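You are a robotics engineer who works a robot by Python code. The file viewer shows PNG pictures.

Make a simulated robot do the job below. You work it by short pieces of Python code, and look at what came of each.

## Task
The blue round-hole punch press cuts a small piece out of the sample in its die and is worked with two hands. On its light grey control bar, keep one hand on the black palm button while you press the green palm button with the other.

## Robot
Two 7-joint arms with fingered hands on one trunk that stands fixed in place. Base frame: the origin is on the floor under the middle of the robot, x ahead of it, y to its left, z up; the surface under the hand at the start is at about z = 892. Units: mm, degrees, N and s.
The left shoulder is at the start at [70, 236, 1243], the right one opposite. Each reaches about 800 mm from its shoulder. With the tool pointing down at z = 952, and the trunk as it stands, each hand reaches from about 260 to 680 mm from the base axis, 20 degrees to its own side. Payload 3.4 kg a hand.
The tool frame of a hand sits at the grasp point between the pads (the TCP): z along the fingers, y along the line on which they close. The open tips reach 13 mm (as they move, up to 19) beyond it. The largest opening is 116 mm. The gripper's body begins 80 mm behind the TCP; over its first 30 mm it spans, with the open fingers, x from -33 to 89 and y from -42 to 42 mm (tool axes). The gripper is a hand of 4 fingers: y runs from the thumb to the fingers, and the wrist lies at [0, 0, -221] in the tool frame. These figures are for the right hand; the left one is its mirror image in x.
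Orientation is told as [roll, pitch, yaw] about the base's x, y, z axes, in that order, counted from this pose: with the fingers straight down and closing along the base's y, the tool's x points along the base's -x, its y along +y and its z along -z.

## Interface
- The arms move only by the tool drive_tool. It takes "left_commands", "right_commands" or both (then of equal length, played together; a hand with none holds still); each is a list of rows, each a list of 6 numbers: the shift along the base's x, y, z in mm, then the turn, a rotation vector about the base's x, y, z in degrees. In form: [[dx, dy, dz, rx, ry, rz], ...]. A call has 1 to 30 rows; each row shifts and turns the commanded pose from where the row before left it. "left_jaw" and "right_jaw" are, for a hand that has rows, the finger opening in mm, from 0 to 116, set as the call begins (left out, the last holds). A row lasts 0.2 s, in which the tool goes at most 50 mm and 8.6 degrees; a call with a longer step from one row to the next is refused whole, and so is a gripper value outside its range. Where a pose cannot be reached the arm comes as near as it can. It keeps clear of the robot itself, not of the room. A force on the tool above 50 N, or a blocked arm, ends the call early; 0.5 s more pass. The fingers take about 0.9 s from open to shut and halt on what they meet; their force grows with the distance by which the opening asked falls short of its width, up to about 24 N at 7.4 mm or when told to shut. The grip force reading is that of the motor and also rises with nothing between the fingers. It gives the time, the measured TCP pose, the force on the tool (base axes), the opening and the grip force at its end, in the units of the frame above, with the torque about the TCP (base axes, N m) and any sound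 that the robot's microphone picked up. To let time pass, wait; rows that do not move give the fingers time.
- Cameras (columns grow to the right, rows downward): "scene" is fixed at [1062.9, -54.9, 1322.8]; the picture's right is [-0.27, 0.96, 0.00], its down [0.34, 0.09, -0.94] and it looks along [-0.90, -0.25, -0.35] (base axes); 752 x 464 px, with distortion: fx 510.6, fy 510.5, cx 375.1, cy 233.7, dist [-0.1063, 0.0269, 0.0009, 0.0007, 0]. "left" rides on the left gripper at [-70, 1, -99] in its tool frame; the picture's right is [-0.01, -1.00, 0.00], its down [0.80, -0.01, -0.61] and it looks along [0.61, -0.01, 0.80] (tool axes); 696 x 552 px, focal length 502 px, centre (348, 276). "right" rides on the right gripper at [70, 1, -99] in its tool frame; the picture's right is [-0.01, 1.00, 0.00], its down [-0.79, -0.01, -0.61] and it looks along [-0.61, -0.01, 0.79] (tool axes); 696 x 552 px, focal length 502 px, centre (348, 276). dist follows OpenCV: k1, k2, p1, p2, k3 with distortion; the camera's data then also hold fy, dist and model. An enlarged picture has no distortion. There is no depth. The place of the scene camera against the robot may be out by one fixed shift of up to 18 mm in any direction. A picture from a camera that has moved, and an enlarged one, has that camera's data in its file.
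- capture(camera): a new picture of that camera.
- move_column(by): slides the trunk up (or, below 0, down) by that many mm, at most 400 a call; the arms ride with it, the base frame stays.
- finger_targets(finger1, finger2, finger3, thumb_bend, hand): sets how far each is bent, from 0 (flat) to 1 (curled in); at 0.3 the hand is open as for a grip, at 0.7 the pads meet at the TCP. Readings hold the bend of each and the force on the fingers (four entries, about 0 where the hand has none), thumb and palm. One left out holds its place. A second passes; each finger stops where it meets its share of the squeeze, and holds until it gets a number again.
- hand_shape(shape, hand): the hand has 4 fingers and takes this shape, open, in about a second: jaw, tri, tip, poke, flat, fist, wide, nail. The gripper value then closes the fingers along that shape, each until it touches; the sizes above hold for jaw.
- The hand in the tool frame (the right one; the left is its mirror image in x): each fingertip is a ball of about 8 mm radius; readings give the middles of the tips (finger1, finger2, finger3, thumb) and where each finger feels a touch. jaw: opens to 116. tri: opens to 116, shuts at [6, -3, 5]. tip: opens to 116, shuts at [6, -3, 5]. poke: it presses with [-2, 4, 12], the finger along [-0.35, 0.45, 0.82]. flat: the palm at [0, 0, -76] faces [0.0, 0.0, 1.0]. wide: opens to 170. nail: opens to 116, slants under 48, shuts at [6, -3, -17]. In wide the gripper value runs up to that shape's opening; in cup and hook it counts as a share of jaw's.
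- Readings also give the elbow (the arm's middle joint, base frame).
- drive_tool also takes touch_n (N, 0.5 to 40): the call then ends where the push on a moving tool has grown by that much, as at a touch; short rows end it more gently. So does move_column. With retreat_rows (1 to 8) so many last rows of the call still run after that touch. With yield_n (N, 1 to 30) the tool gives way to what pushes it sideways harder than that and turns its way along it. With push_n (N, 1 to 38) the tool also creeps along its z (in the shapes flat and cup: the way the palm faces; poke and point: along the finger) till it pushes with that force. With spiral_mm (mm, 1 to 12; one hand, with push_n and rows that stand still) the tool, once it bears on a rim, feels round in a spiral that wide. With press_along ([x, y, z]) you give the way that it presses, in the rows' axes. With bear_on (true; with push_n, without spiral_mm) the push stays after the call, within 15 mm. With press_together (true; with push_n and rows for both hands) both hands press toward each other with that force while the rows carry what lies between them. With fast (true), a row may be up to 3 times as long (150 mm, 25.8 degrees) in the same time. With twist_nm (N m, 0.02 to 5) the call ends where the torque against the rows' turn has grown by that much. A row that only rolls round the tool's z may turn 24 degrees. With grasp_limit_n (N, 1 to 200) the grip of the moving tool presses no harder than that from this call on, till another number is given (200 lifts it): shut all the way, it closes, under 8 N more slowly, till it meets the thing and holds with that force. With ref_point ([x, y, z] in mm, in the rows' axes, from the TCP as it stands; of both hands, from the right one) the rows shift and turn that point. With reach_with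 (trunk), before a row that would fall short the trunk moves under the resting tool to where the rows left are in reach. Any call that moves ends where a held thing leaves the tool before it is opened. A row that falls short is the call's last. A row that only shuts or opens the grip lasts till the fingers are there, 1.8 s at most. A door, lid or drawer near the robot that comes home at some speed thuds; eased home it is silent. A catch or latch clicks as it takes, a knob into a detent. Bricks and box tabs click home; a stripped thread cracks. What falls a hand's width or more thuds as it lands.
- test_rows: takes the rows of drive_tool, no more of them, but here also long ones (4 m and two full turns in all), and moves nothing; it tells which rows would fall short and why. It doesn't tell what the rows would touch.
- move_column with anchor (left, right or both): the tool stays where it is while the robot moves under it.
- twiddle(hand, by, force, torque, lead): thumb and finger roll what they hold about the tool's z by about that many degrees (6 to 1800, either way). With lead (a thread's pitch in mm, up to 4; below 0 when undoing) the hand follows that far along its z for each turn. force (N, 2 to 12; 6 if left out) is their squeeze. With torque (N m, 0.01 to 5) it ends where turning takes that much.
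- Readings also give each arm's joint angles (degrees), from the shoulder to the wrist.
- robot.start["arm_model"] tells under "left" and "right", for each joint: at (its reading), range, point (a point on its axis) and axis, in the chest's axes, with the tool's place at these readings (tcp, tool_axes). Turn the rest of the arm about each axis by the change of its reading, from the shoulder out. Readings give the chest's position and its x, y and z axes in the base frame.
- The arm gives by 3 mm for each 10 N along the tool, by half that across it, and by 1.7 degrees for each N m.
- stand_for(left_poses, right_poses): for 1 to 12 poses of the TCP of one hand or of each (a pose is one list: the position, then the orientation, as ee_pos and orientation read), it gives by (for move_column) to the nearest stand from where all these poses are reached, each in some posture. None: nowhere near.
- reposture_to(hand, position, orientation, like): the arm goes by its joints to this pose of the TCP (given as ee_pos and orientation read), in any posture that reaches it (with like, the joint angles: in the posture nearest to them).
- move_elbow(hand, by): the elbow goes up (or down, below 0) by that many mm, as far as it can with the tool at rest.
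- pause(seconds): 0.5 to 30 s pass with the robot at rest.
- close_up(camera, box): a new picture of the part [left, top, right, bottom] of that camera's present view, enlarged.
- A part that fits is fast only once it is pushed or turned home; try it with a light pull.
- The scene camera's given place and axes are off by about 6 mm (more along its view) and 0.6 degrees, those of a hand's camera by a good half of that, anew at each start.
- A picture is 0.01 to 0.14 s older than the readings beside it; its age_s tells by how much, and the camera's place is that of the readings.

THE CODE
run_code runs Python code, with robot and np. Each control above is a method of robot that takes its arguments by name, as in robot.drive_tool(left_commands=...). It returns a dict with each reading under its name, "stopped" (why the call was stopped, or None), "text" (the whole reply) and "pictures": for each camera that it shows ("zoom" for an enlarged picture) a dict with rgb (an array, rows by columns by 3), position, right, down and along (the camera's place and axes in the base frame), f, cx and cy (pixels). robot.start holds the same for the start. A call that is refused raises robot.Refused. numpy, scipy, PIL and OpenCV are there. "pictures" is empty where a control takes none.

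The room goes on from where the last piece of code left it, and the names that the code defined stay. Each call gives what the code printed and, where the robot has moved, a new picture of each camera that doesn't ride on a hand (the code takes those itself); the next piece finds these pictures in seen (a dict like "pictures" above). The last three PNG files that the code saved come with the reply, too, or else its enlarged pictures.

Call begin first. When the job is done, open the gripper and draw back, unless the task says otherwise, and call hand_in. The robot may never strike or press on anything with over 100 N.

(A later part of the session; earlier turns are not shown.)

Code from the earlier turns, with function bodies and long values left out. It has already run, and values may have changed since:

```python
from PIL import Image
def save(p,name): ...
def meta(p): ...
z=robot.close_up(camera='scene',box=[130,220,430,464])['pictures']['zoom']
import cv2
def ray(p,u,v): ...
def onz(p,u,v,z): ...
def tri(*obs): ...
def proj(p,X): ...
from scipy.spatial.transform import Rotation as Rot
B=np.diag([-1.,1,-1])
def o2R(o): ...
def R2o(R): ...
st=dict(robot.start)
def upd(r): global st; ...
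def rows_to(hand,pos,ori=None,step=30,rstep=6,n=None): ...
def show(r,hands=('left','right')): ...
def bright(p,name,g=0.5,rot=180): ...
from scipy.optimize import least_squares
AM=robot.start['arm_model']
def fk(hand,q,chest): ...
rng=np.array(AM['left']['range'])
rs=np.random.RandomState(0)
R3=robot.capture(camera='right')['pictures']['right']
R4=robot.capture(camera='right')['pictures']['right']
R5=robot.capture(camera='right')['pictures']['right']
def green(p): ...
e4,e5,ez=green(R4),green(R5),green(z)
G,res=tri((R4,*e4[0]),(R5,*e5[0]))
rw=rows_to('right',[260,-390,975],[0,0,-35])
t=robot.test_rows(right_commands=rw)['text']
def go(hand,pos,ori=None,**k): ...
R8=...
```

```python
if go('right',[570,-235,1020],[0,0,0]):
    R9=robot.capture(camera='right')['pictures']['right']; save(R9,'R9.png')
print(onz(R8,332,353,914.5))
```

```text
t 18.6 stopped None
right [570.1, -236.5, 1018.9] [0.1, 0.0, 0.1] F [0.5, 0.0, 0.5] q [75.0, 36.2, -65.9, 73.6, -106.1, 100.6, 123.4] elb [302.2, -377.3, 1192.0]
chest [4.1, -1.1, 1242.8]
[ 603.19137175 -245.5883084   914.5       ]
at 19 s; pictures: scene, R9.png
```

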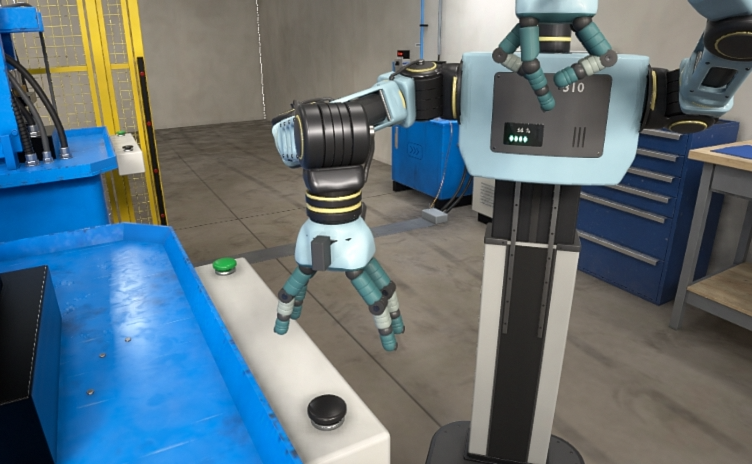

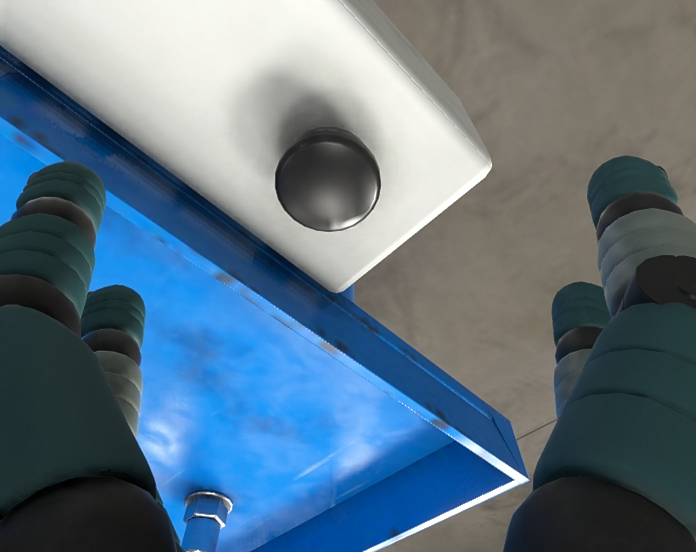

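```python
K,res=tri((R8,332,353),(R9,328,182));print(K,res)
rngR=np.array(AM['right']['range']);fdR=np.array([-.35,.45,.82]);fdR/=np.linalg.norm(fdR);fdL=fdR*[-1,1,1]
cR=np.array([4.7,3.7,6.9]);cL=cR*[-1,1,1]
def ik(hand,pos,R,chest,q0):
    rg=np.array(AM[hand]['range'])
    def f(q):
        p,Rq,_=fk(hand,q,chest)
        return np.r_[p-pos,Rot.from_matrix(Rq@R.T).as_rotvec()*200,(q-q0)*0.01]
    s=least_squares(f,np.clip(q0,rg[:,0]+3.1,rg[:,1]-3.1),bounds=(rg[:,0]+3,rg[:,1]-3));return s.x,np.linalg.norm(s.fun[:6])
dn=np.array([-.25,.32,.914]);dn/=np.linalg.norm(dn)
Rb=Rot.align_vectors([[0,0,-1]],[B@dn])[0].as_matrix()@B
for yaw in (-45,0,30,60,90):
    R=Rot.from_euler('z',yaw,degrees=True).as_matrix()@Rb
    pos=np.array([251,-599,926])-R@cR
    q,e=ik('right',pos,R,np.array([2,-2,1090]),np.array([58,121,-60,106,-74,87,79.]))
    print(yaw,R2o(R).round(1),q.round(0),round(e,1),R[:,2].round(2),fk('right',q,np.array([2,-2,1090]))[2][3].round(0))
for o in ([-38,-26,8],[-42,-24,10],[-44,-22,-8],[-40,-28,5]):
    R=o2R(o);print(o,'down in tool',(R.T@[0,0,-1]).round(2),'z',R[:,2].round(2),(R@fdL).round(2))
    for zt in (912,960):
        q,e=ik('left',np.array([603,-246,zt])-R@cL,R,np.array([2,-2,1090]),np.array([87,-17,-90,42,-98,44,-31.]));print('  ',zt,q.round(0),round(e,1))
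```

```text
[ 604.92239131 -244.85315744  912.81164902] [np.float64(0.8240211361141514), np.float64(0.8240211361140647)]
-45 [-19.3  14.5 -47.5] [ 47. 103. -49.  89. -89. 112. 122.] 0.0 [-0.4  -0.05 -0.91] [  51. -507. 1134.]
0 [-19.3  14.5  -2.5] [ 48. 115. -53. 109. -94.  97.  89.] 0.0 [-0.25 -0.32 -0.91] [  12. -494. 1167.]
30 [-19.3  14.5  27.5] [ 52. 125. -59. 120. -97.  82.  63.] 0.0 [-0.06 -0.4  -0.91] [ -29. -475. 1186.]
60 [-19.3  14.5  57.5] [ 60. 134. -67. 125. -95.  68.  30.] 0.0 [ 0.15 -0.38 -0.91] [ -73. -451. 1187.]
90 [-19.3  14.5  87.5] [ 71. 139. -75. 124. -88.  63. -11.] 0.0 [ 0.32 -0.25 -0.91] [-105. -437. 1159.]
[-38, -26, 8] down in tool [0.44 0.55 0.71] z [ 0.43 -0.56 -0.71] [ 0.11 -0.14 -0.98]
   912 [ 88. -18. -90.  41. -98.  44. -29.] 0.0
   960 [ 93. -18. -87.  41. -96.  49. -30.] 0.0
[-42, -24, 10] down in tool [0.41 0.61 0.68] z [ 0.41 -0.61 -0.68] [ 0.09 -0.2  -0.98]
   912 [ 86. -16. -89.  44. -98.  42. -28.] 0.0
   960 [ 91. -16. -86.  44. -96.  46. -29.] 0.0
[-44, -22, -8] down in tool [0.37 0.64 0.67] z [ 0.17 -0.73 -0.67] [-0.02 -0.25 -0.97]
   912 [ 87. -20. -90.  25. -61.  48. -75.] 6.4
   960 [ 92. -20. -90.  25. -59.  51. -72.] 6.2
[-40, -28, 5] down in tool [0.47 0.57 0.68] z [ 0.41 -0.61 -0.68] [ 0.14 -0.17 -0.98]
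   912 [ 86. -15. -89.  44. -98.  41. -34.] 0.0
   960 [ 91. -15. -86.  44. -96.  46. -34.] 0.0
at 19 s; pictures: none, as the robot has not moved
```

```python
oR=[-19.3,14.5,-2.5];oL=[-41,-26,7]
go('right',[400,-440,1130],[0,0,0])
go('right',[250,-590,1170],oR)
r=upd(robot.hand_shape(shape='poke',hand='right'));print(r['right_fingertips'])
if st['right_ee_pos'][2]>1150:
    r=upd(robot.move_column(by=-150));show(r)
```

```text
t 21.7 stopped None
right [400.3, -439.9, 1130.1] [0.1, -0.2, -0.2] F [-0.1, 1.0, -0.9] q [72.5, 85.0, -51.9, 104.5, -86.2, 110.1, 109.7] elb [118.9, -505.6, 1245.5]
chest [3.5, -2.0, 1244.0]
t 23.9 stopped None
right [248.2, -590.6, 1170.9] [-19.2, 14.5, -2.5] F [-0.3, 0.2, 0.2] q [34.9, 127.7, -35.9, 108.0, -80.1, 98.4, 83.8] elb [-0.6, -462.6, 1383.7]
chest [3.2, -2.4, 1244.5]
[[18.4, 12.5, -17.4], [-19.0, 11.9, -19.1], [-19.2, -11.5, -18.6], [1.4, 2.0, 5.5]]
t 28.1 stopped None
left [456.9, -22.1, 1123.3] [0.1, 0.1, 0.0] F [-0.2, 0.3, -0.2] q [116.9, 2.6, -80.0, 61.3, -70.4, 111.8, -25.1] elb [312.0, 219.7, 1222.3]
right [246.8, -588.3, 1020.0] [-19.5, 14.5, -2.6] F [0.4, 0.1, 0.3] q [34.5, 128.1, -35.8, 108.2, -79.8, 98.0, 84.0] elb [0.6, -461.4, 1235.7]
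chest [1.4, -1.1, 1093.7]
at 28 s; pictures: scene
```

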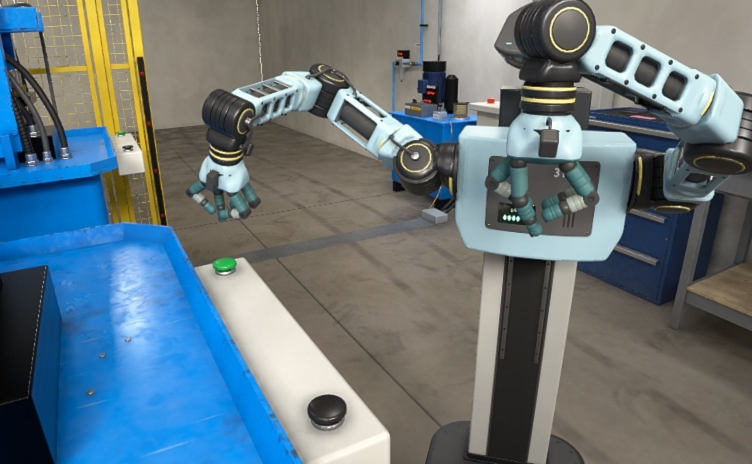

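```python
go('left',[600,-240,990],oL,step=20,rstep=4)
print(st['left_fingertips'],st['right_fingertips'])
L2=robot.capture(camera='left')['pictures']['left']; save(L2,'L2.png')
R10=robot.capture(camera='right')['pictures']['right']; save(R10,'R10.png')
```

```text
t 32.5 stopped None
left [598.3, -239.1, 987.3] [-41.1, -26.0, 7.0] F [0.1, -0.9, 0.0] q [94.9, -13.3, -87.9, 46.2, -90.6, 46.7, -31.8] elb [327.6, 145.9, 1115.5]
chest [3.1, -2.5, 1092.9]
[[-19.0, 12.1, -20.6], [19.1, 13.1, -20.9], [19.1, -12.7, -20.8], [-0.2, 0.0, 6.5]] [[19.4, 11.7, -20.9], [-19.0, 11.6, -21.0], [-18.9, -12.8, -21.4], [1.3, -0.3, 5.8]]
at 33 s; pictures: scene, L2.png, R10.png
```

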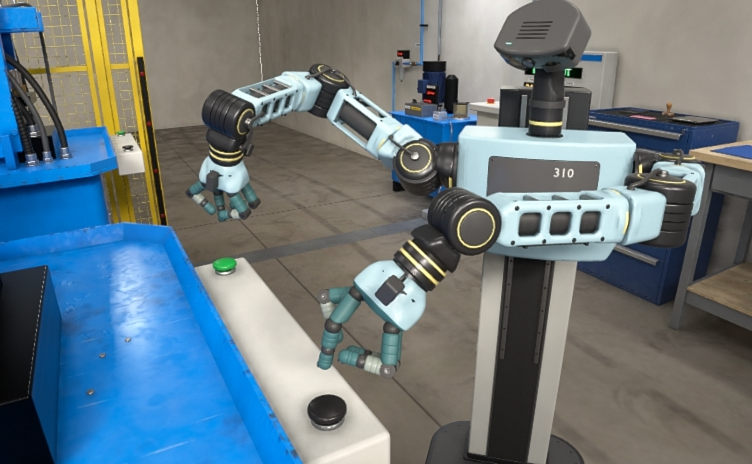

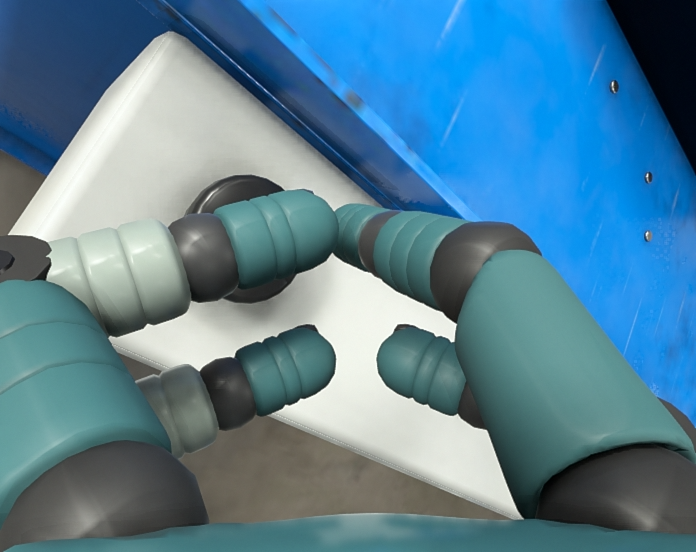

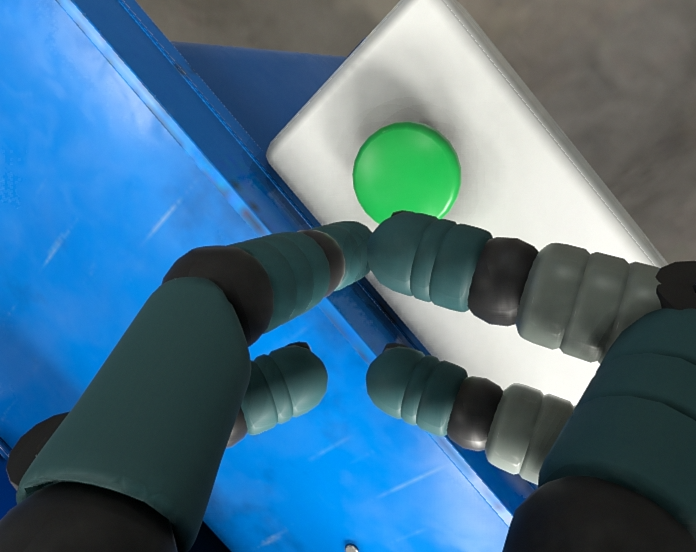

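```python
print(onz(L2,249,239,914),onz(R10,407,175.5,914))
K=np.array([604,-245.5]);Gc=np.array([251,-598.])
cL=np.array([-1.5,1.5,6]);cR=np.array([1.5,1.,6])
def tip(h): return np.array(st[h+'_ee_pos'])+o2R(st[h+'_orientation'])@(cL if h=='left' else cR)
pL=np.r_[K,943]-o2R(oL)@cL;pR=np.r_[Gc,943]-o2R(oR)@cR
a=rows_to('left',pL,oL,n=6);b=rows_to('right',pR,oR,n=6)
print(robot.test_rows(left_commands=a,right_commands=b)['text'])
r=upd(robot.drive_tool(left_commands=a,right_commands=b,touch_n=5));show(r)
print(tip('left'),tip('right'),r['left_fingertips'],r['right_fingertips'])
L3=robot.capture(camera='left')['pictures']['left']; save(L3,'L2.png')
R11=robot.capture(camera='right')['pictures']['right']; save(R11,'R10.png')
zz=robot.close_up(camera='scene',box=[130,220,450,450])['pictures']['zoom']; save(zz,'z.png')
```

```text
[ 599.71418944 -249.15889953  914.        ] [ 250.36931936 -598.32489839  914.        ]
every row is in reach
left fingertips at the last pose, as now bent (base frame): [[611.0, -218.0, 964.0], [577.0, -222.0, 947.0], [572.0, -242.0, 962.0], [604.0, -246.0, 945.0]]
right fingertips at the last pose, as now bent (base frame): [[242.0, -578.0, 969.0], [279.0, -579.0, 959.0], [280.0, -603.0, 967.0], [253.0, -599.0, 943.0]]
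t 35.9 stopped None
left [599.4, -243.1, 948.1] [-41.0, -25.9, 7.1] F [0.6, 0.2, -0.4] q [90.9, -14.0, -90.2, 45.4, -92.4, 43.0, -32.0] elb [324.5, 140.7, 1098.6]
right [254.4, -597.5, 948.7] [-19.4, 14.5, -2.6] F [-0.2, 0.0, -0.1] q [32.3, 124.0, -44.1, 110.4, -85.1, 88.6, 88.7] elb [16.7, -473.6, 1223.2]
chest [3.3, -2.6, 1092.9]
[ 603.47494365 -245.41839837  943.79652894] [ 251.40304721 -598.41473506  943.27491625] [[-19.0, 12.1, -20.6], [19.1, 13.1, -20.9], [19.1, -12.7, -20.8], [-0.2, 0.0, 6.5]] [[19.4, 11.7, -20.9], [-19.0, 11.6, -21.0], [-18.9, -12.8, -21.4], [1.3, -0.3, 5.8]]
at 36 s; pictures: scene, L2.png, R10.png, z.png
```

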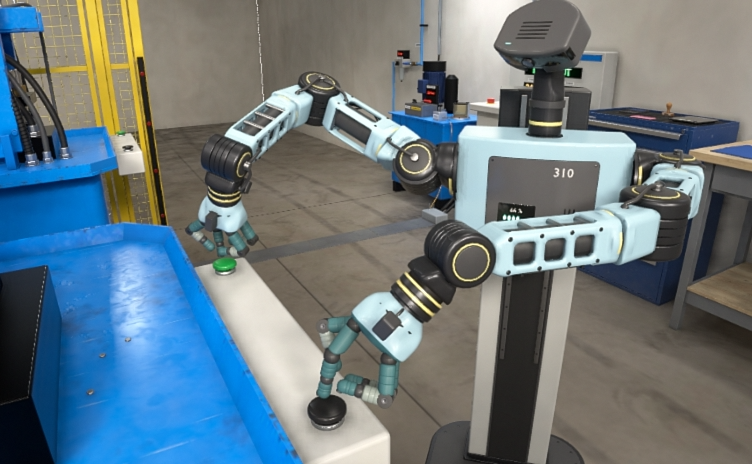

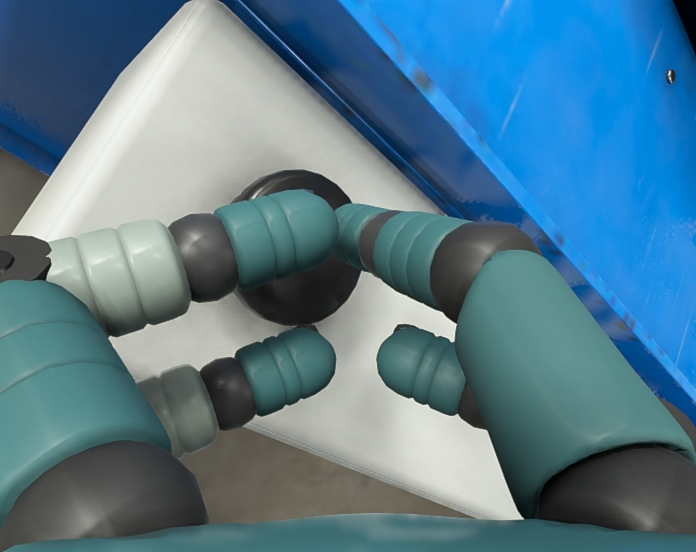

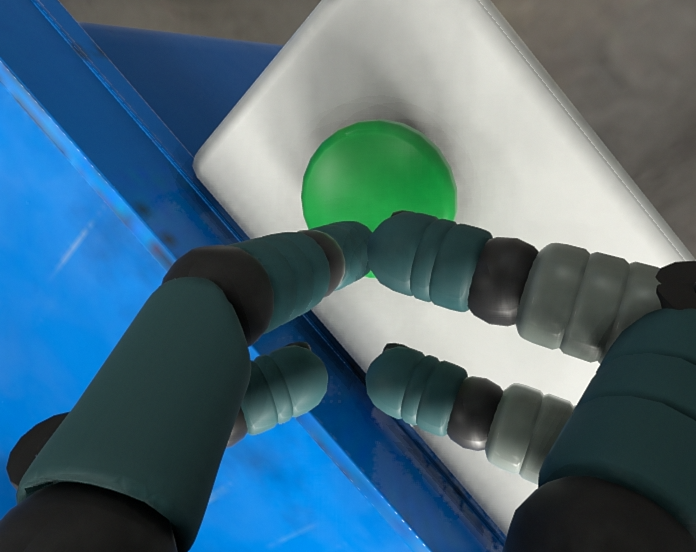

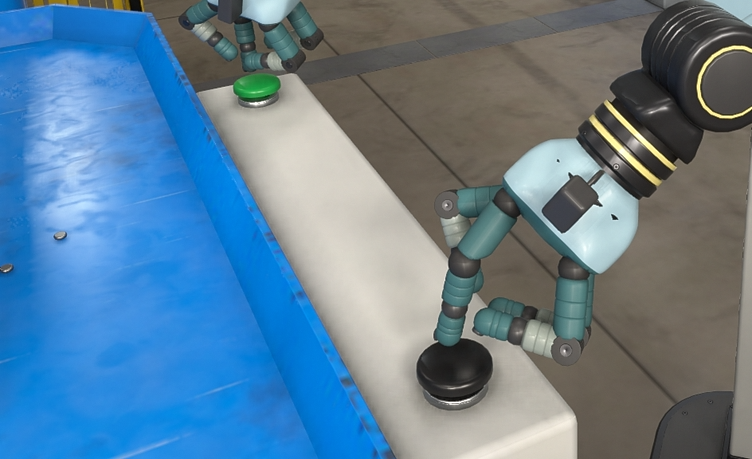

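```python
print(onz(L3,298,248,914),onz(R11,379,199,914))
r=upd(robot.drive_tool(left_commands=[[-1.5,-1.5,-5,0,0,0]]));
top={}
for h in('left','right'):
    r=upd(robot.drive_tool(**{h+'_commands':[[0,0,-1,0,0,0]]*24},touch_n=2.0))
    show(r,[h]);print(tip(h),r[h+'_finger forces'],r[h+'_fingertips'][3]);print([l for l in r['text'].split('\n') if not l.startswith(('left_','right_','chest','trunk'))])
    top[h]=tip(h)
    r=upd(robot.drive_tool(**{h+'_commands':[[0,0,3,0,0,0]]*2}));print(tip(h),r[h+'_wrist_force'])
```

```text
[ 600.03401775 -249.1469947   914.        ] [ 249.27150829 -598.87734487  914.        ]
t 40.0 stopped stopped in row 14 (left hand): the force on the tool changed by as much as was asked; the commanded pose now lies on the row's line, as far along as the tool got
left [598.6, -244.5, 933.2] [-41.0, -25.9, 7.1] F [-0.7, 0.3, 0.7] q [89.4, -14.3, -91.2, 45.2, -93.2, 41.5, -31.7] elb [326.5, 140.4, 1094.6]
chest [3.0, -2.7, 1092.9]
[ 602.67494365 -246.81839837  928.89652894] [0.1, 0.1, 0.1, 0.1, 1.5, 0.1] [-0.2, 0.0, 6.5]
['time_s: 40.0', "left joints allow a turn about the tool's z of: [140.0, -200.0]", "stopped in row 14 (left hand): the force on the tool changed by as much as was asked; the commanded pose now lies on the row's line, as far along as the tool got"]
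[ 602.77494365 -247.01839837  934.19652894] [-0.2, -0.1, 0.1]
t 44.1 stopped stopped in row 14 (right hand): the force on the tool changed by as much as was asked; the commanded pose now lies on the row's line, as far along as the tool got
right [254.3, -597.0, 936.3] [-19.4, 14.5, -2.6] F [-0.2, 0.3, 2.8] q [31.9, 123.5, -45.5, 111.0, -85.9, 87.0, 89.5] elb [15.0, -476.1, 1219.1]
chest [3.2, -2.5, 1092.9]
[ 251.30304721 -597.91473506  930.87491625] [0.0, 0.1, 0.0, 0.0, 0.7, 0.0] [1.3, -0.3, 5.8]
['time_s: 44.1', "right joints allow a turn about the tool's z of: [80.0, -260.0]", "stopped in row 14 (right hand): the force on the tool changed by as much as was asked; the commanded pose now lies on the row's line, as far along as the tool got"]
[ 250.8125105  -597.61516478  936.46977165] [-0.5, 0.2, -0.1]
at 45 s; pictures: scene
```

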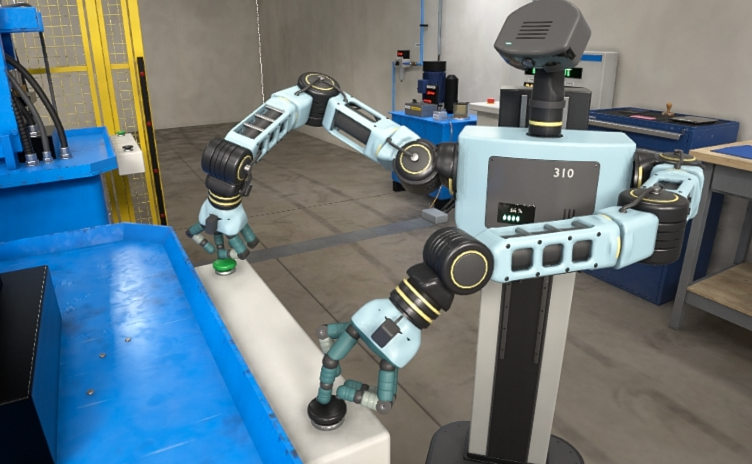

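```python
def extra(r): return [l for l in r['text'].split('\n') if not l.startswith(('left_','right_','chest','trunk','left joints','right joints','time_s'))]
box=[280,360,380,440]
ims=[robot.close_up(camera='scene',box=box)['pictures']['zoom']['rgb']]
tot=0
for i in range(12):
    d=5 if i==0 else 2
    r=upd(robot.drive_tool(left_commands=[[0,0,-d,0,0,0],[0]*6,[0]*6,[0]*6]));tot+=d
    print(tot,r['time_s'],tip('left').round(1),r['left_wrist_force'],r['left_finger forces'],r['left_fingertips'][3],extra(r))
    ims.append(robot.close_up(camera='scene',box=box)['pictures']['zoom']['rgb'])
    if r['left_wrist_force'][2]>16 or r['stopped']: break
sel=[ims[0],ims[len(ims)//2],ims[-2],ims[-1]]
Image.fromarray(np.vstack([np.hstack(sel[:2]),np.hstack(sel[2:])])).save('z.png')
```

```text
5 45.8 [ 602.5 -246.4  929.5] [1.1, 0.4, 0.5] [0.0, 0.0, 0.0, 0.0, 0.3, 0.0] [-1.1, 1.5, 5.1] []
7 47.1 [ 603.  -245.5  927.7] [-0.2, 1.0, 2.8] [0.1, 0.0, 0.1, 0.0, 2.3, 0.1] [-0.4, 0.1, 5.9] []
9 48.2 [ 602.2 -247.   926.4] [0.9, -0.3, 3.6] [0.0, 0.0, 0.1, 0.0, 3.6, 0.0] [-0.4, 0.1, 5.9] []
11 49.6 [ 603.2 -246.3  924.2] [1.6, -0.3, 4.6] [0.0, 0.0, 0.1, 0.0, 4.6, 0.0] [-1.4, 1.0, 5.9] []
13 51.0 [ 603.4 -247.   924. ] [0.3, 0.9, 5.9] [0.1, 0.1, 0.0, 0.0, 6.2, 0.0] [-0.7, 0.1, 6.5] []
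15 52.0 [ 603.5 -247.   923.5] [1.6, 0.4, 10.3] [0.1, 0.0, 0.0, 0.0, 10.6, 0.1] [-0.6, -0.9, 6.1] []
17 52.9 [ 602.7 -245.1  924.2] [1.1, 1.8, 14.4] [0.1, 0.0, 0.0, 0.0, 14.5, 0.0] [-0.6, -0.9, 6.1] []
19 54.0 [ 602.6 -242.   923.8] [1.2, 2.5, 17.1] [0.0, 0.0, 0.1, 0.0, 17.5, 0.0] [-1.2, -0.8, 7.3] []
at 54 s; pictures: scene, z.png
```

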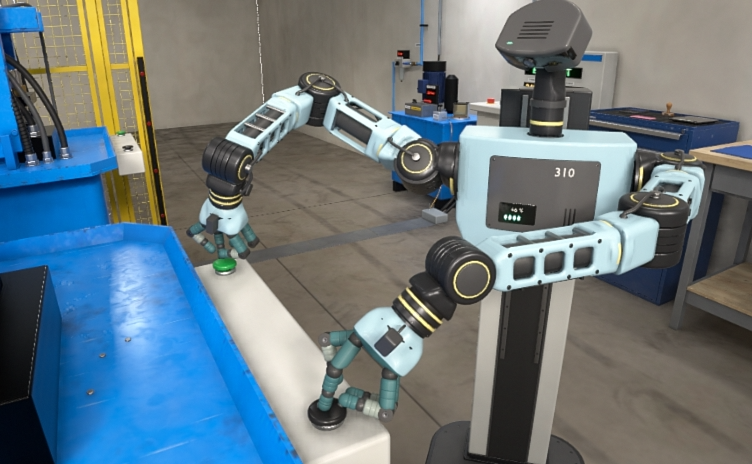

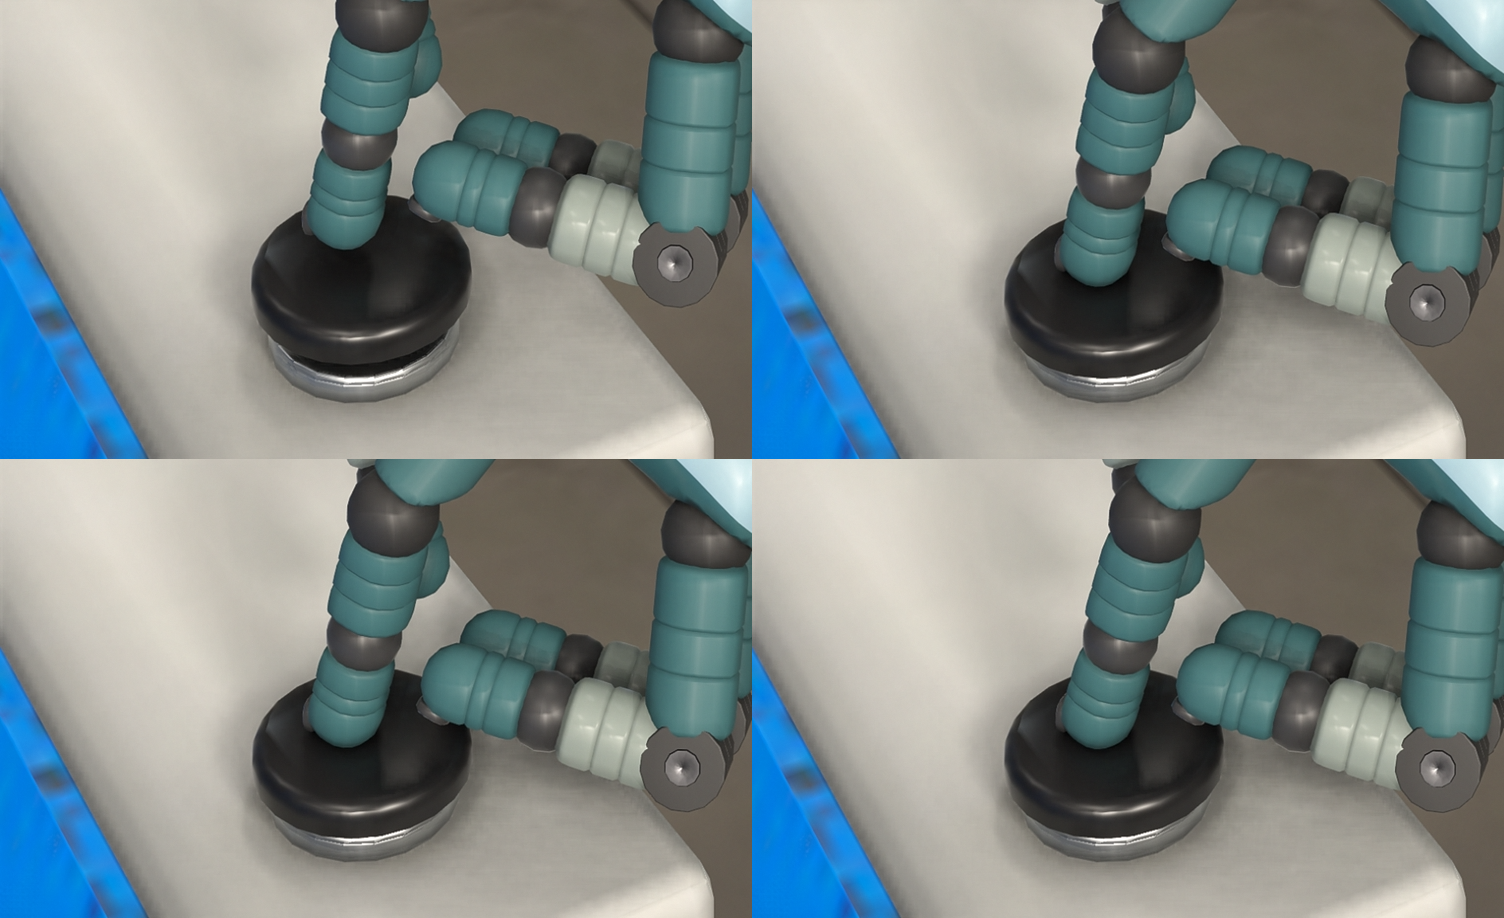

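```python
Z=[0]*6
r=upd(robot.drive_tool(left_commands=[[0,0,19/3,0,0,0]]*3+[Z]*5));print(tip('left').round(1),tip('right').round(1),r['left_wrist_force'],extra(r))
Sb=robot.capture(camera='scene')['pictures']['scene']
D=[0,0,-7.75,0,0,0]
r=upd(robot.drive_tool(left_commands=[D,D,Z,Z,Z],right_commands=[Z,D,D,Z,Z]))
def rep(r): print(r['time_s'],tip('left').round(1),r['left_wrist_force'],tip('right').round(1),r['right_wrist_force'],r['stopped'],extra(r))
rep(r)
frames=[r['pictures']['scene']]
for i in range(5):
    r=upd(robot.pause(seconds=0.5));rep(r)
    frames.append(robot.capture(camera='scene')['pictures']['scene'])
zg=robot.close_up(camera='scene',box=[180,225,280,290])['pictures']['zoom']; save(zg,'zg.png')
zk=robot.close_up(camera='scene',box=box)['pictures']['zoom']; save(zk,'zk.png')
```

```text
[ 602.5 -246.6  934.6] [ 251.1 -599.2  936.8] [0.5, 0.3, 0.3] []
57.3 [ 601.1 -244.7  924.4] [1.9, -0.6, 8.1] [ 251.9 -596.9  927.4] [0.0, 0.1, 12.4] None ['heard: click, click']
Traceback (most recent call last):
  File "code23", line 9, in <module>
    frames=[r['pictures']['scene']]
            ~~~~~~~~~~~~~^^^^^^^^^
KeyError: 'scene'
at 57 s; pictures: scene
```

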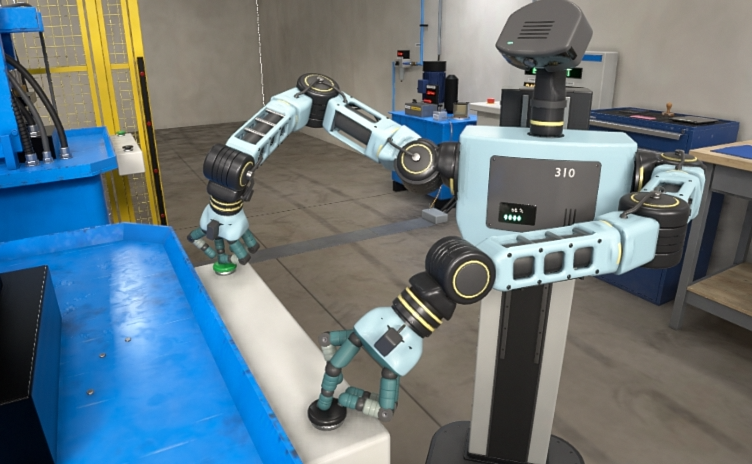

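```python
frames=[seen['scene']]
for i in range(6):
    r=upd(robot.pause(seconds=0.5));rep(r)
    frames.append(robot.capture(camera='scene')['pictures']['scene'])
zg=robot.close_up(camera='scene',box=[180,225,280,290])['pictures']['zoom']; save(zg,'zg.png')
zk=robot.close_up(camera='scene',box=box)['pictures']['zoom']; save(zk,'zk.png')
Image.fromarray(np.hstack([f['rgb'][200:464,0:200] for f in [Sb]+frames])).save('fr.png')
```

```text
58.0 [ 601.9 -246.4  925. ] [0.8, 0.3, 11.0] [ 251.9 -597.1  927.6] [-0.8, -0.8, 13.8] None []
58.5 [ 601.5 -246.5  925.2] [0.3, -2.1, 8.9] [ 252.  -597.6  926.4] [-0.6, -2.2, 11.9] None []
59.0 [ 601.6 -246.3  925.4] [-7.0, 7.1, 23.0] [ 251.6 -598.   926.8] [1.1, -1.2, 17.0] None []
59.5 [ 601.9 -246.2  924.4] [-1.3, 0.5, 11.9] [ 250.9 -598.7  927.2] [-0.3, -3.3, 13.9] None []
60.0 [ 601.6 -246.1  924.2] [1.2, -2.7, 8.2] [ 251.1 -598.4  926.8] [0.8, -2.4, 11.4] None []
60.5 [ 601.8 -246.3  924.3] [-3.3, 2.0, 15.5] [ 251.1 -598.4  926.8] [0.6, -2.6, 13.8] None []
at 61 s; pictures: scene, zg.png, zk.png, fr.png
```

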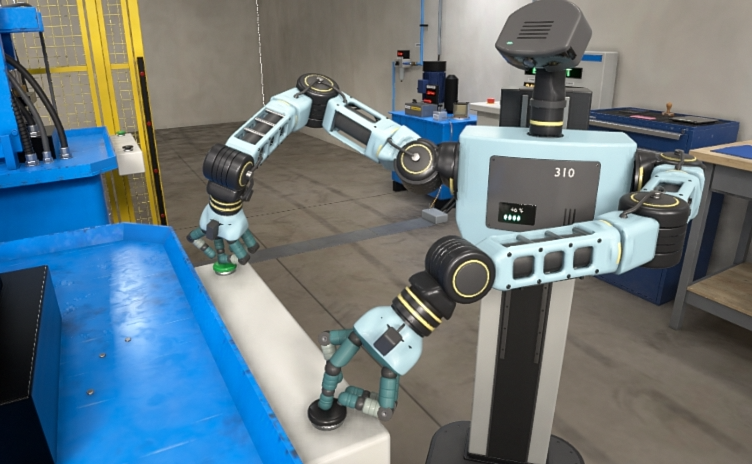

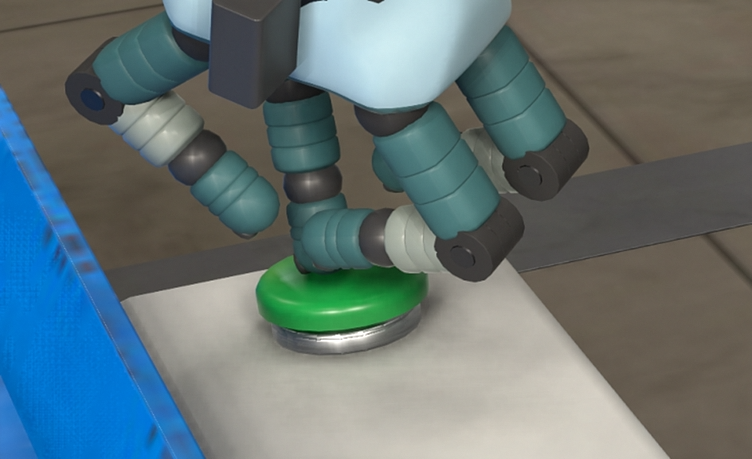

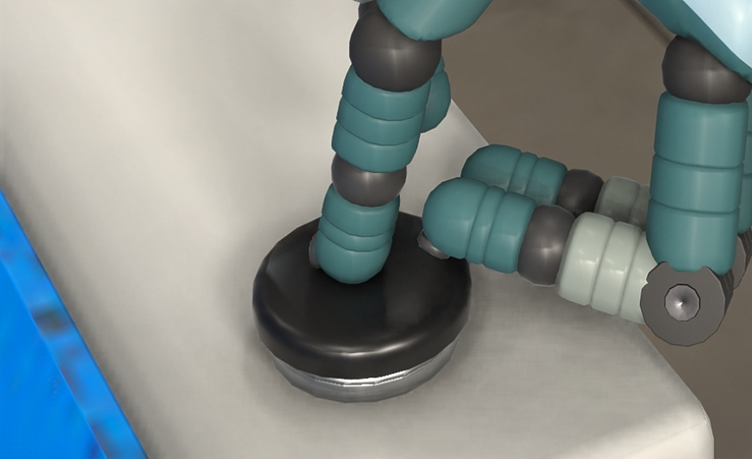

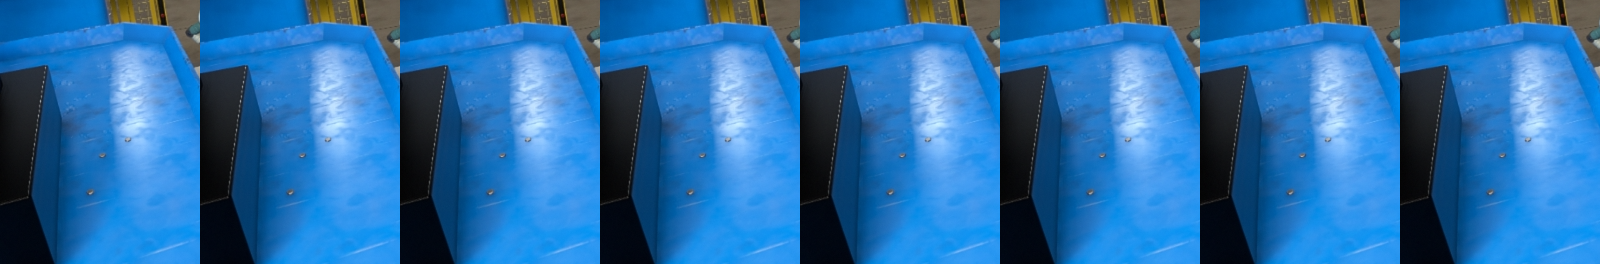

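```python
for i in range(2):
    r=upd(robot.pause(seconds=1.5));rep(r)
U=[0,0,10,0,0,0]
r=upd(robot.drive_tool(right_commands=[U,U,U,U,U,U],left_commands=[Z,Z,Z,U,U,U]));rep(r)
r=upd(robot.drive_tool(right_commands=[[0,0,30,0,0,0]]*3,left_commands=[[-10,10,20,0,0,0]]*3));rep(r)
rw=rows_to('right',[400,-520,1085],[0,-45,-45])
print(robot.test_rows(right_commands=rw)['text'])
```

```text
62.0 [ 601.6 -244.4  924.5] [-1.2, -0.4, 10.9] [ 249.8 -598.1  927.6] [-0.6, -0.1, 12.0] None []
63.5 [ 601.4 -244.5  924.5] [0.6, -1.0, 7.1] [ 249.9 -598.2  927.4] [0.7, -2.4, 13.1] None []
65.3 [ 602.2 -247.1  948.9] [1.1, 0.3, -0.4] [ 251.5 -596.4  982.8] [-0.3, 0.6, -0.2] None []
66.4 [ 572.1 -216.6 1009.5] [1.0, -0.9, 0.2] [ 251.8 -598.6 1072. ] [0.1, 0.4, -0.5] None []
every row is in reach
right fingertips at the last pose, as now bent (base frame): [[389.0, -490.0, 1085.0], [408.0, -509.0, 1112.0], [390.0, -527.0, 1112.0], [404.0, -521.0, 1079.0]]
at 66 s; pictures: scene
```

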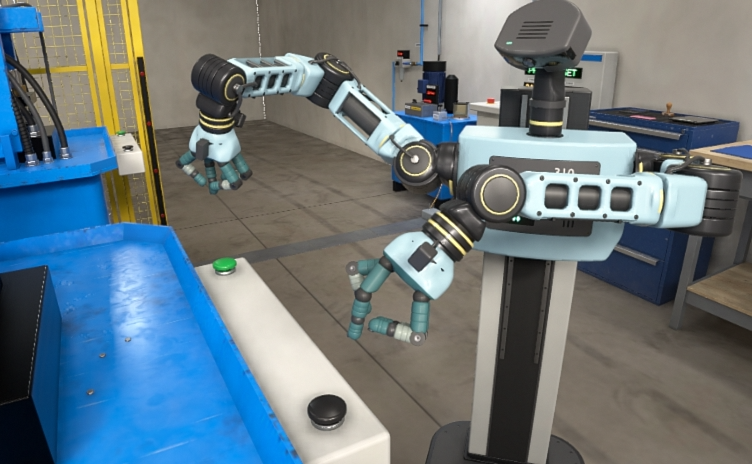

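```python
r=upd(robot.hand_shape(shape='jaw',hand='right'));print(extra(r))
r=go('right',[400,-520,1085],[0,-45,-45]);print(extra(r))
R12=robot.capture(camera='right')['pictures']['right']; bright(R12,'R12.png',0.7)
za=robot.close_up(camera='right',box=[300,270,460,397])['pictures']['zoom']; bright(za,'za.png',0.8)
zs=robot.close_up(camera='scene',box=[490,35,630,125])['pictures']['zoom']; save(zs,'zs.png')
```

```text
[]
t 70.2 stopped None
right [401.7, -518.6, 1085.6] [-0.2, -44.9, -45.1] F [0.5, 0.6, -0.7] q [36.8, 132.0, -24.8, 126.2, -94.2, 64.3, 159.1] elb [-13.7, -448.2, 1250.5]
chest [2.4, -1.7, 1094.4]
[]
at 70 s; pictures: scene, R12.png, za.png, zs.png
```

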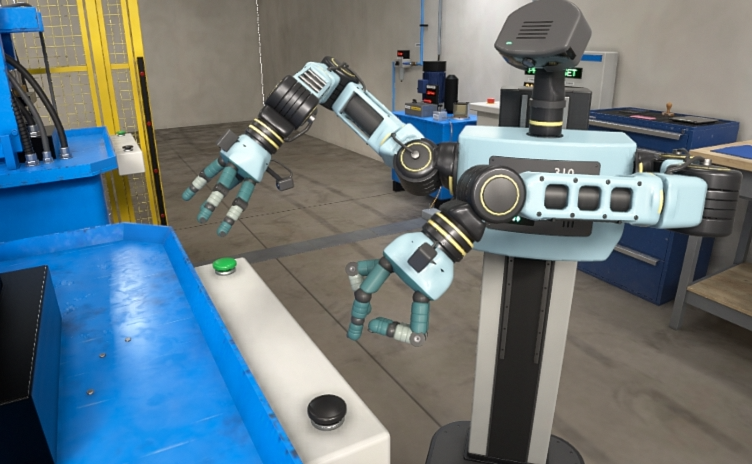

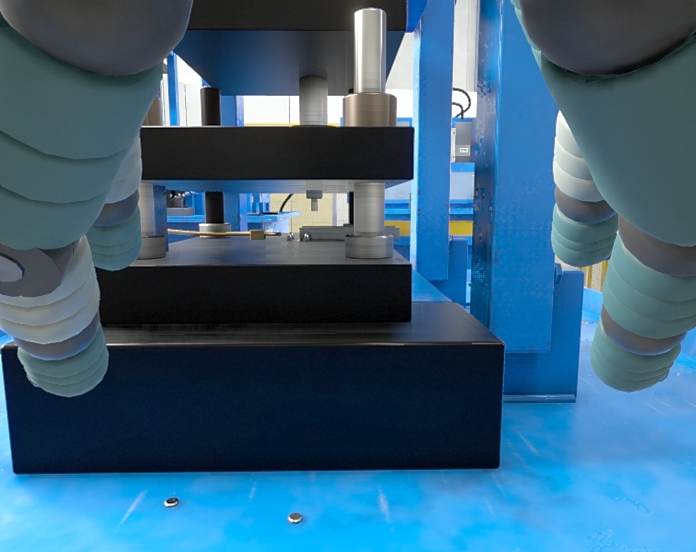

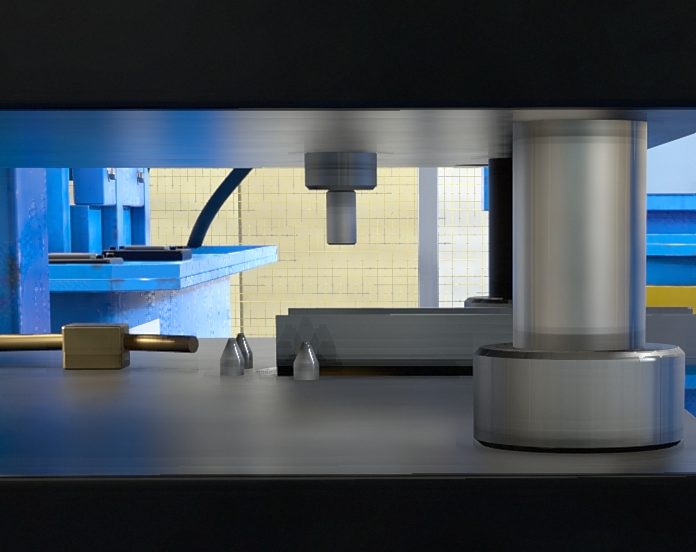

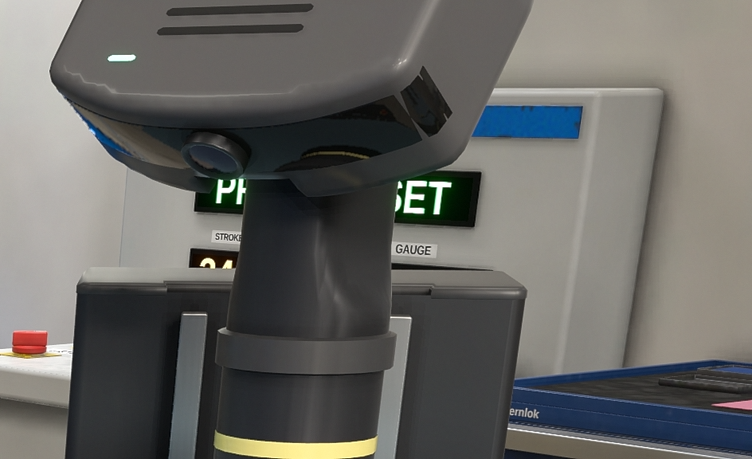

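```python
fs=[Sb]+frames+[seen['scene']]
cr=[cv2.resize(f['rgb'][55:100,515:600],None,fx=5,fy=5,interpolation=cv2.INTER_CUBIC) for f in fs]
Image.fromarray(np.vstack([np.hstack(cr[i:i+3]) for i in (0,3,6)])).save('fr.png')
o,d=ray(seen['scene'],555,73);print(o,d,[ (o+d*t).round(0) for t in (1500,2000,2500,3000)])
```

```text
[1062.9  -54.9 1322.8] [-0.99724912  0.06062507 -0.04264732] [array([-433.,   36., 1259.]), array([-932.,   66., 1238.]), array([-1430.,    97.,  1216.]), array([-1929.,   127.,  1195.])]
at 70 s; pictures: fr.png
```

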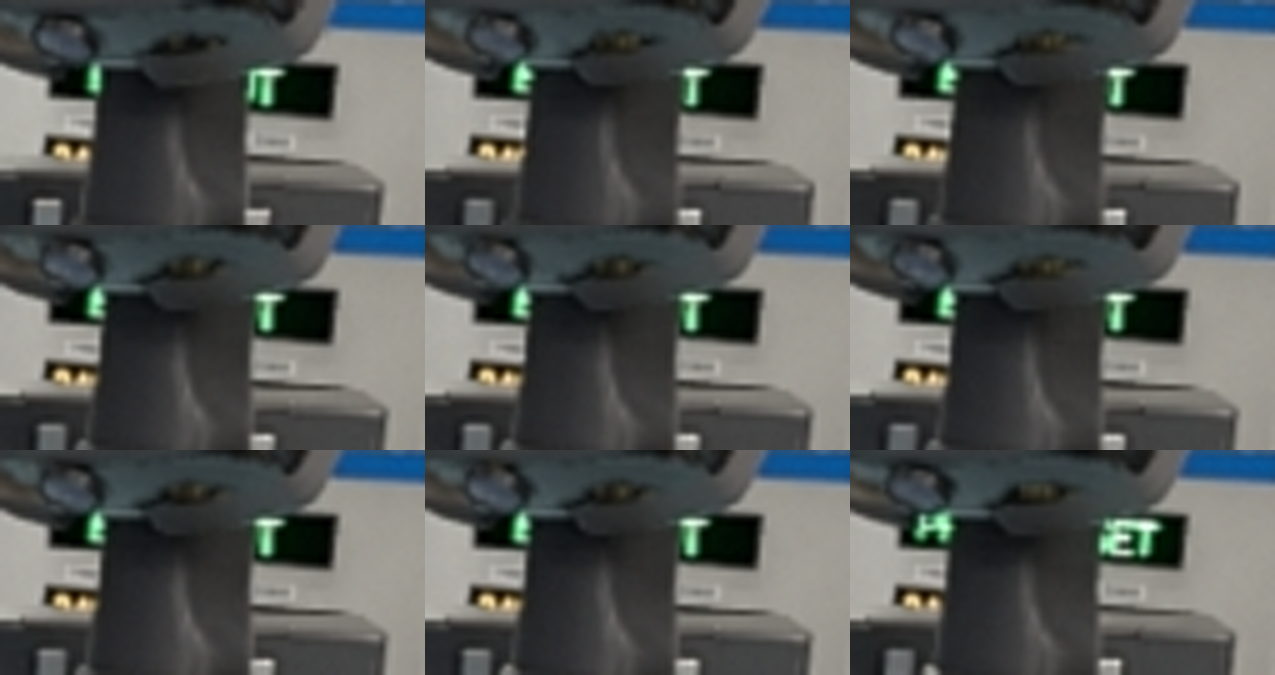

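```python
ch=np.array(st['chest position'])
for pos,o in [([330,480,1150],[0,35,0]),([250,560,1150],[0,40,15]),([300,450,1100],[0,35,10]),([330,60,1100],[0,40,-10])]:
    q,e=ik('left',np.array(pos,float),o2R(o),ch,np.array(st['left_joint angles']));print(pos,o,q.round(0),round(e,1))
    print(robot.test_rows(left_commands=rows_to('left',pos,o,step=40,rstep=7))['text'])
print(st['left_ee_pos'],st['left_joint angles'])
```

```text
[330, 480, 1150] [0, 35, 0] [ 158.   60. -144.   81.  -64.  112.  -81.] 139.6
left hand would fall short: row 15, 16, 17, 18, 19 (row 15: joint 3, 6 at its end (1 is at the shoulder); short by 5.0 mm and 1.0 degrees; another posture of the arm reaches the last pose; with reach_with the robot looks for a place from which the rows are in reach)
left fingertips at the last pose, as now bent (base frame): [[359.0, 492.0, 1156.0], [328.0, 493.0, 1178.0], [328.0, 467.0, 1178.0], [329.0, 479.0, 1144.0]]
[250, 560, 1150] [0, 40, 15] [  -2.  144.  -28.   75.  -43.  112. -110.] 54.8
left hand would fall short: row 16, 17, 18, 19, 20, 21, 22 (row 16: joint 3, 6 at its end (1 is at the shoulder); short by 13.0 mm and 1.0 degrees; the last pose is in reach with the trunk moved by 50.0 mm; with reach_with the robot looks for a place from which the rows are in reach)
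left fingertips at the last pose, as now bent (base frame): [[274.0, 579.0, 1153.0], [245.0, 573.0, 1178.0], [252.0, 548.0, 1178.0], [247.0, 560.0, 1144.0]]
[300, 450, 1100] [0, 35, 10] [ 157.   67. -144.   93.  -56.  112.  -59.] 124.3
left hand would fall short: row 16, 17, 18, 19 (row 16: joint 3, 6 at its end (1 is at the shoulder); short by 6.0 mm and 1.0 degrees; another posture of the arm reaches the last pose; with reach_with the robot looks for a place from which the rows are in reach)
left fingertips at the last pose, as now bent (base frame): [[326.0, 466.0, 1107.0], [295.0, 461.0, 1129.0], [300.0, 436.0, 1129.0], [298.0, 449.0, 1095.0]]
[330, 60, 1100] [0, 40, -10] [ 140.    8. -128.   79.  -10.  112.  -48.] 0.0
every row is in reach
left fingertips at the last pose, as now bent (base frame): [[360.0, 67.0, 1103.0], [331.0, 73.0, 1128.0], [327.0, 47.0, 1128.0], [327.0, 60.0, 1094.0]]
[568.4, -213.5, 1013.3] [99.2, -2.6, -89.0, 65.6, -94.0, 48.3, -20.0]
at 70 s; pictures: scene
```

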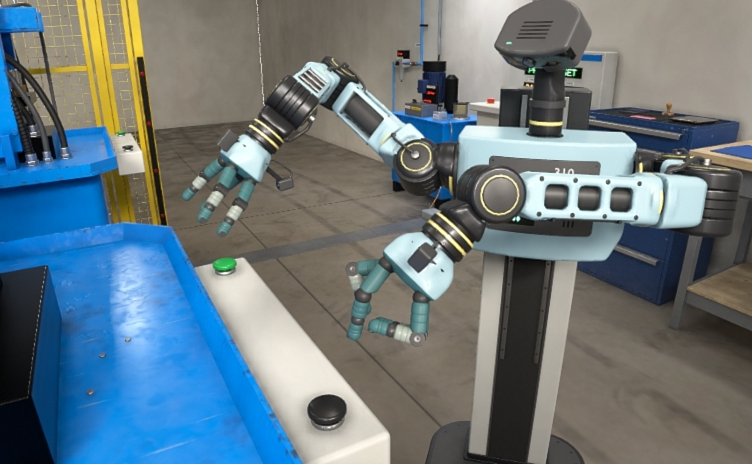

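```python
q0=np.array(st['left_joint angles']);P=np.array([-1400,100,1200.])
def cam(q):
    p,R,pts=fk('left',q,ch);return p+R@[-70,1,-99],R@[.61,-.01,.8],p,R,pts
def f(q):
    c,a,p,R,pts=cam(q);d=(P-c)/np.linalg.norm(P-c)
    return np.r_[(a-d)*200,(c-[330,300,1330])*0.15,(q-q0)*0.04]
out=[]
for k in range(15):
    s=least_squares(f,np.clip(q0+rs.randn(7)*50*(k>0),rng[:,0]+9,rng[:,1]-9),bounds=(rng[:,0]+8,rng[:,1]-8));out.append((s.cost,s.x))
out.sort(key=lambda a:a[0])
for c_,q in out[:8]:
    c,a,p,R,pts=cam(q);print(round(c_),q.round(0),'cam',c.round(0),a.round(2),'tcp',p.round(0),R2o(R).round(0),'z',R[:,2].round(2),'elb',pts[3].round(0),'wr',pts[5].round(0))
```

```text
19 [ 73.  36.   6.  93.  -9. 107.  -5.] cam [ 331.  298. 1332.] [-1.   -0.11 -0.08] tcp [ 212.  280. 1322.] [-83.   1. -46.] z [-0.71 -0.69 -0.12] elb [ 288.  400. 1056.] wr [ 370.  433. 1348.]
19 [ 73.  36.   6.  93.  -9. 107.  -5.] cam [ 331.  298. 1332.] [-1.   -0.11 -0.08] tcp [ 212.  280. 1322.] [-83.   1. -46.] z [-0.71 -0.69 -0.12] elb [ 288.  400. 1056.] wr [ 370.  433. 1348.]
19 [ 73.  36.   6.  93.  -9. 107.  -5.] cam [ 331.  298. 1332.] [-1.   -0.11 -0.08] tcp [ 212.  280. 1322.] [-83.   1. -46.] z [-0.71 -0.69 -0.12] elb [ 288.  400. 1056.] wr [ 370.  433. 1348.]
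19 [ 73.  36.   6.  93.  -9. 107.  -5.] cam [ 331.  298. 1332.] [-1.   -0.11 -0.08] tcp [ 212.  280. 1322.] [-83.   1. -46.] z [-0.71 -0.69 -0.12] elb [ 288.  400. 1056.] wr [ 370.  433. 1348.]
19 [ 73.  36.   6.  93.  -9. 107.  -5.] cam [ 331.  298. 1332.] [-1.   -0.11 -0.08] tcp [ 212.  280. 1322.] [-83.   1. -46.] z [-0.71 -0.69 -0.12] elb [ 288.  400. 1056.] wr [ 370.  433. 1348.]
19 [ 73.  36.   6.  93.  -9. 107.  -5.] cam [ 331.  298. 1332.] [-1.   -0.11 -0.08] tcp [ 212.  280. 1322.] [-83.   1. -46.] z [-0.71 -0.69 -0.12] elb [ 288.  400. 1056.] wr [ 370.  433. 1348.]
19 [ 73.  36.   6.  93.  -9. 107.  -5.] cam [ 331.  298. 1332.] [-1.   -0.11 -0.08] tcp [ 212.  280. 1322.] [-83.   1. -46.] z [-0.71 -0.69 -0.12] elb [ 288.  400. 1056.] wr [ 370.  433. 1348.]
19 [ 73.  36.   6.  93.  -9. 107.  -5.] cam [ 331.  298. 1332.] [-1.   -0.11 -0.08] tcp [ 212.  280. 1322.] [-83.   1. -46.] z [-0.71 -0.69 -0.12] elb [ 288.  400. 1056.] wr [ 370.  433. 1348.]
at 70 s; pictures: none, as the robot has not moved
```

```python
go('left',[520,50,1150],[-50,-20,0])
r=upd(robot.hand_shape(shape='jaw',hand='left'))
q=out[0][1];c,a,p,R,pts=cam(q)
try:
    r=upd(robot.reposture_to(hand='left',position=(p+[30,20,0]).tolist(),orientation=R2o(R).tolist(),like=q.tolist()));show(r,['left']);print(extra(r))
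    L5=robot.capture(camera='left')['pictures']['left'];save(L5,'L5.png');print(meta(L5))
except robot.Refused as e: print(e)
```

```text
t 73.1 stopped None
left [519.0, 50.3, 1150.6] [-50.0, -19.8, 0.1] F [0.4, 0.0, 0.3] q [97.7, 44.1, -66.0, 92.1, -63.3, 69.5, -46.6] elb [281.8, 408.8, 1135.3]
chest [2.9, -0.6, 1094.2]
t 76.6 stopped None
left [241.4, 299.6, 1321.4] [-83.1, 1.0, -45.8] F [0.1, 0.0, -0.2] q [77.8, 47.3, -8.4, 83.0, -0.9, 112.7, -16.6] elb [261.5, 434.8, 1079.6]
chest [2.5, -0.9, 1089.0]
[]
{'position': [360.2, 318.4, 1331.7], 'right': [-0.0681, -0.1041, 0.9922], 'down': [-0.1214, 0.988, 0.0953], 'along': [-0.9903, -0.1139, -0.08], 'f': 502.0, 'cx': 348.0, 'cy': 276.0, 'age_s': 0.035}
at 77 s; pictures: scene, L5.png
```

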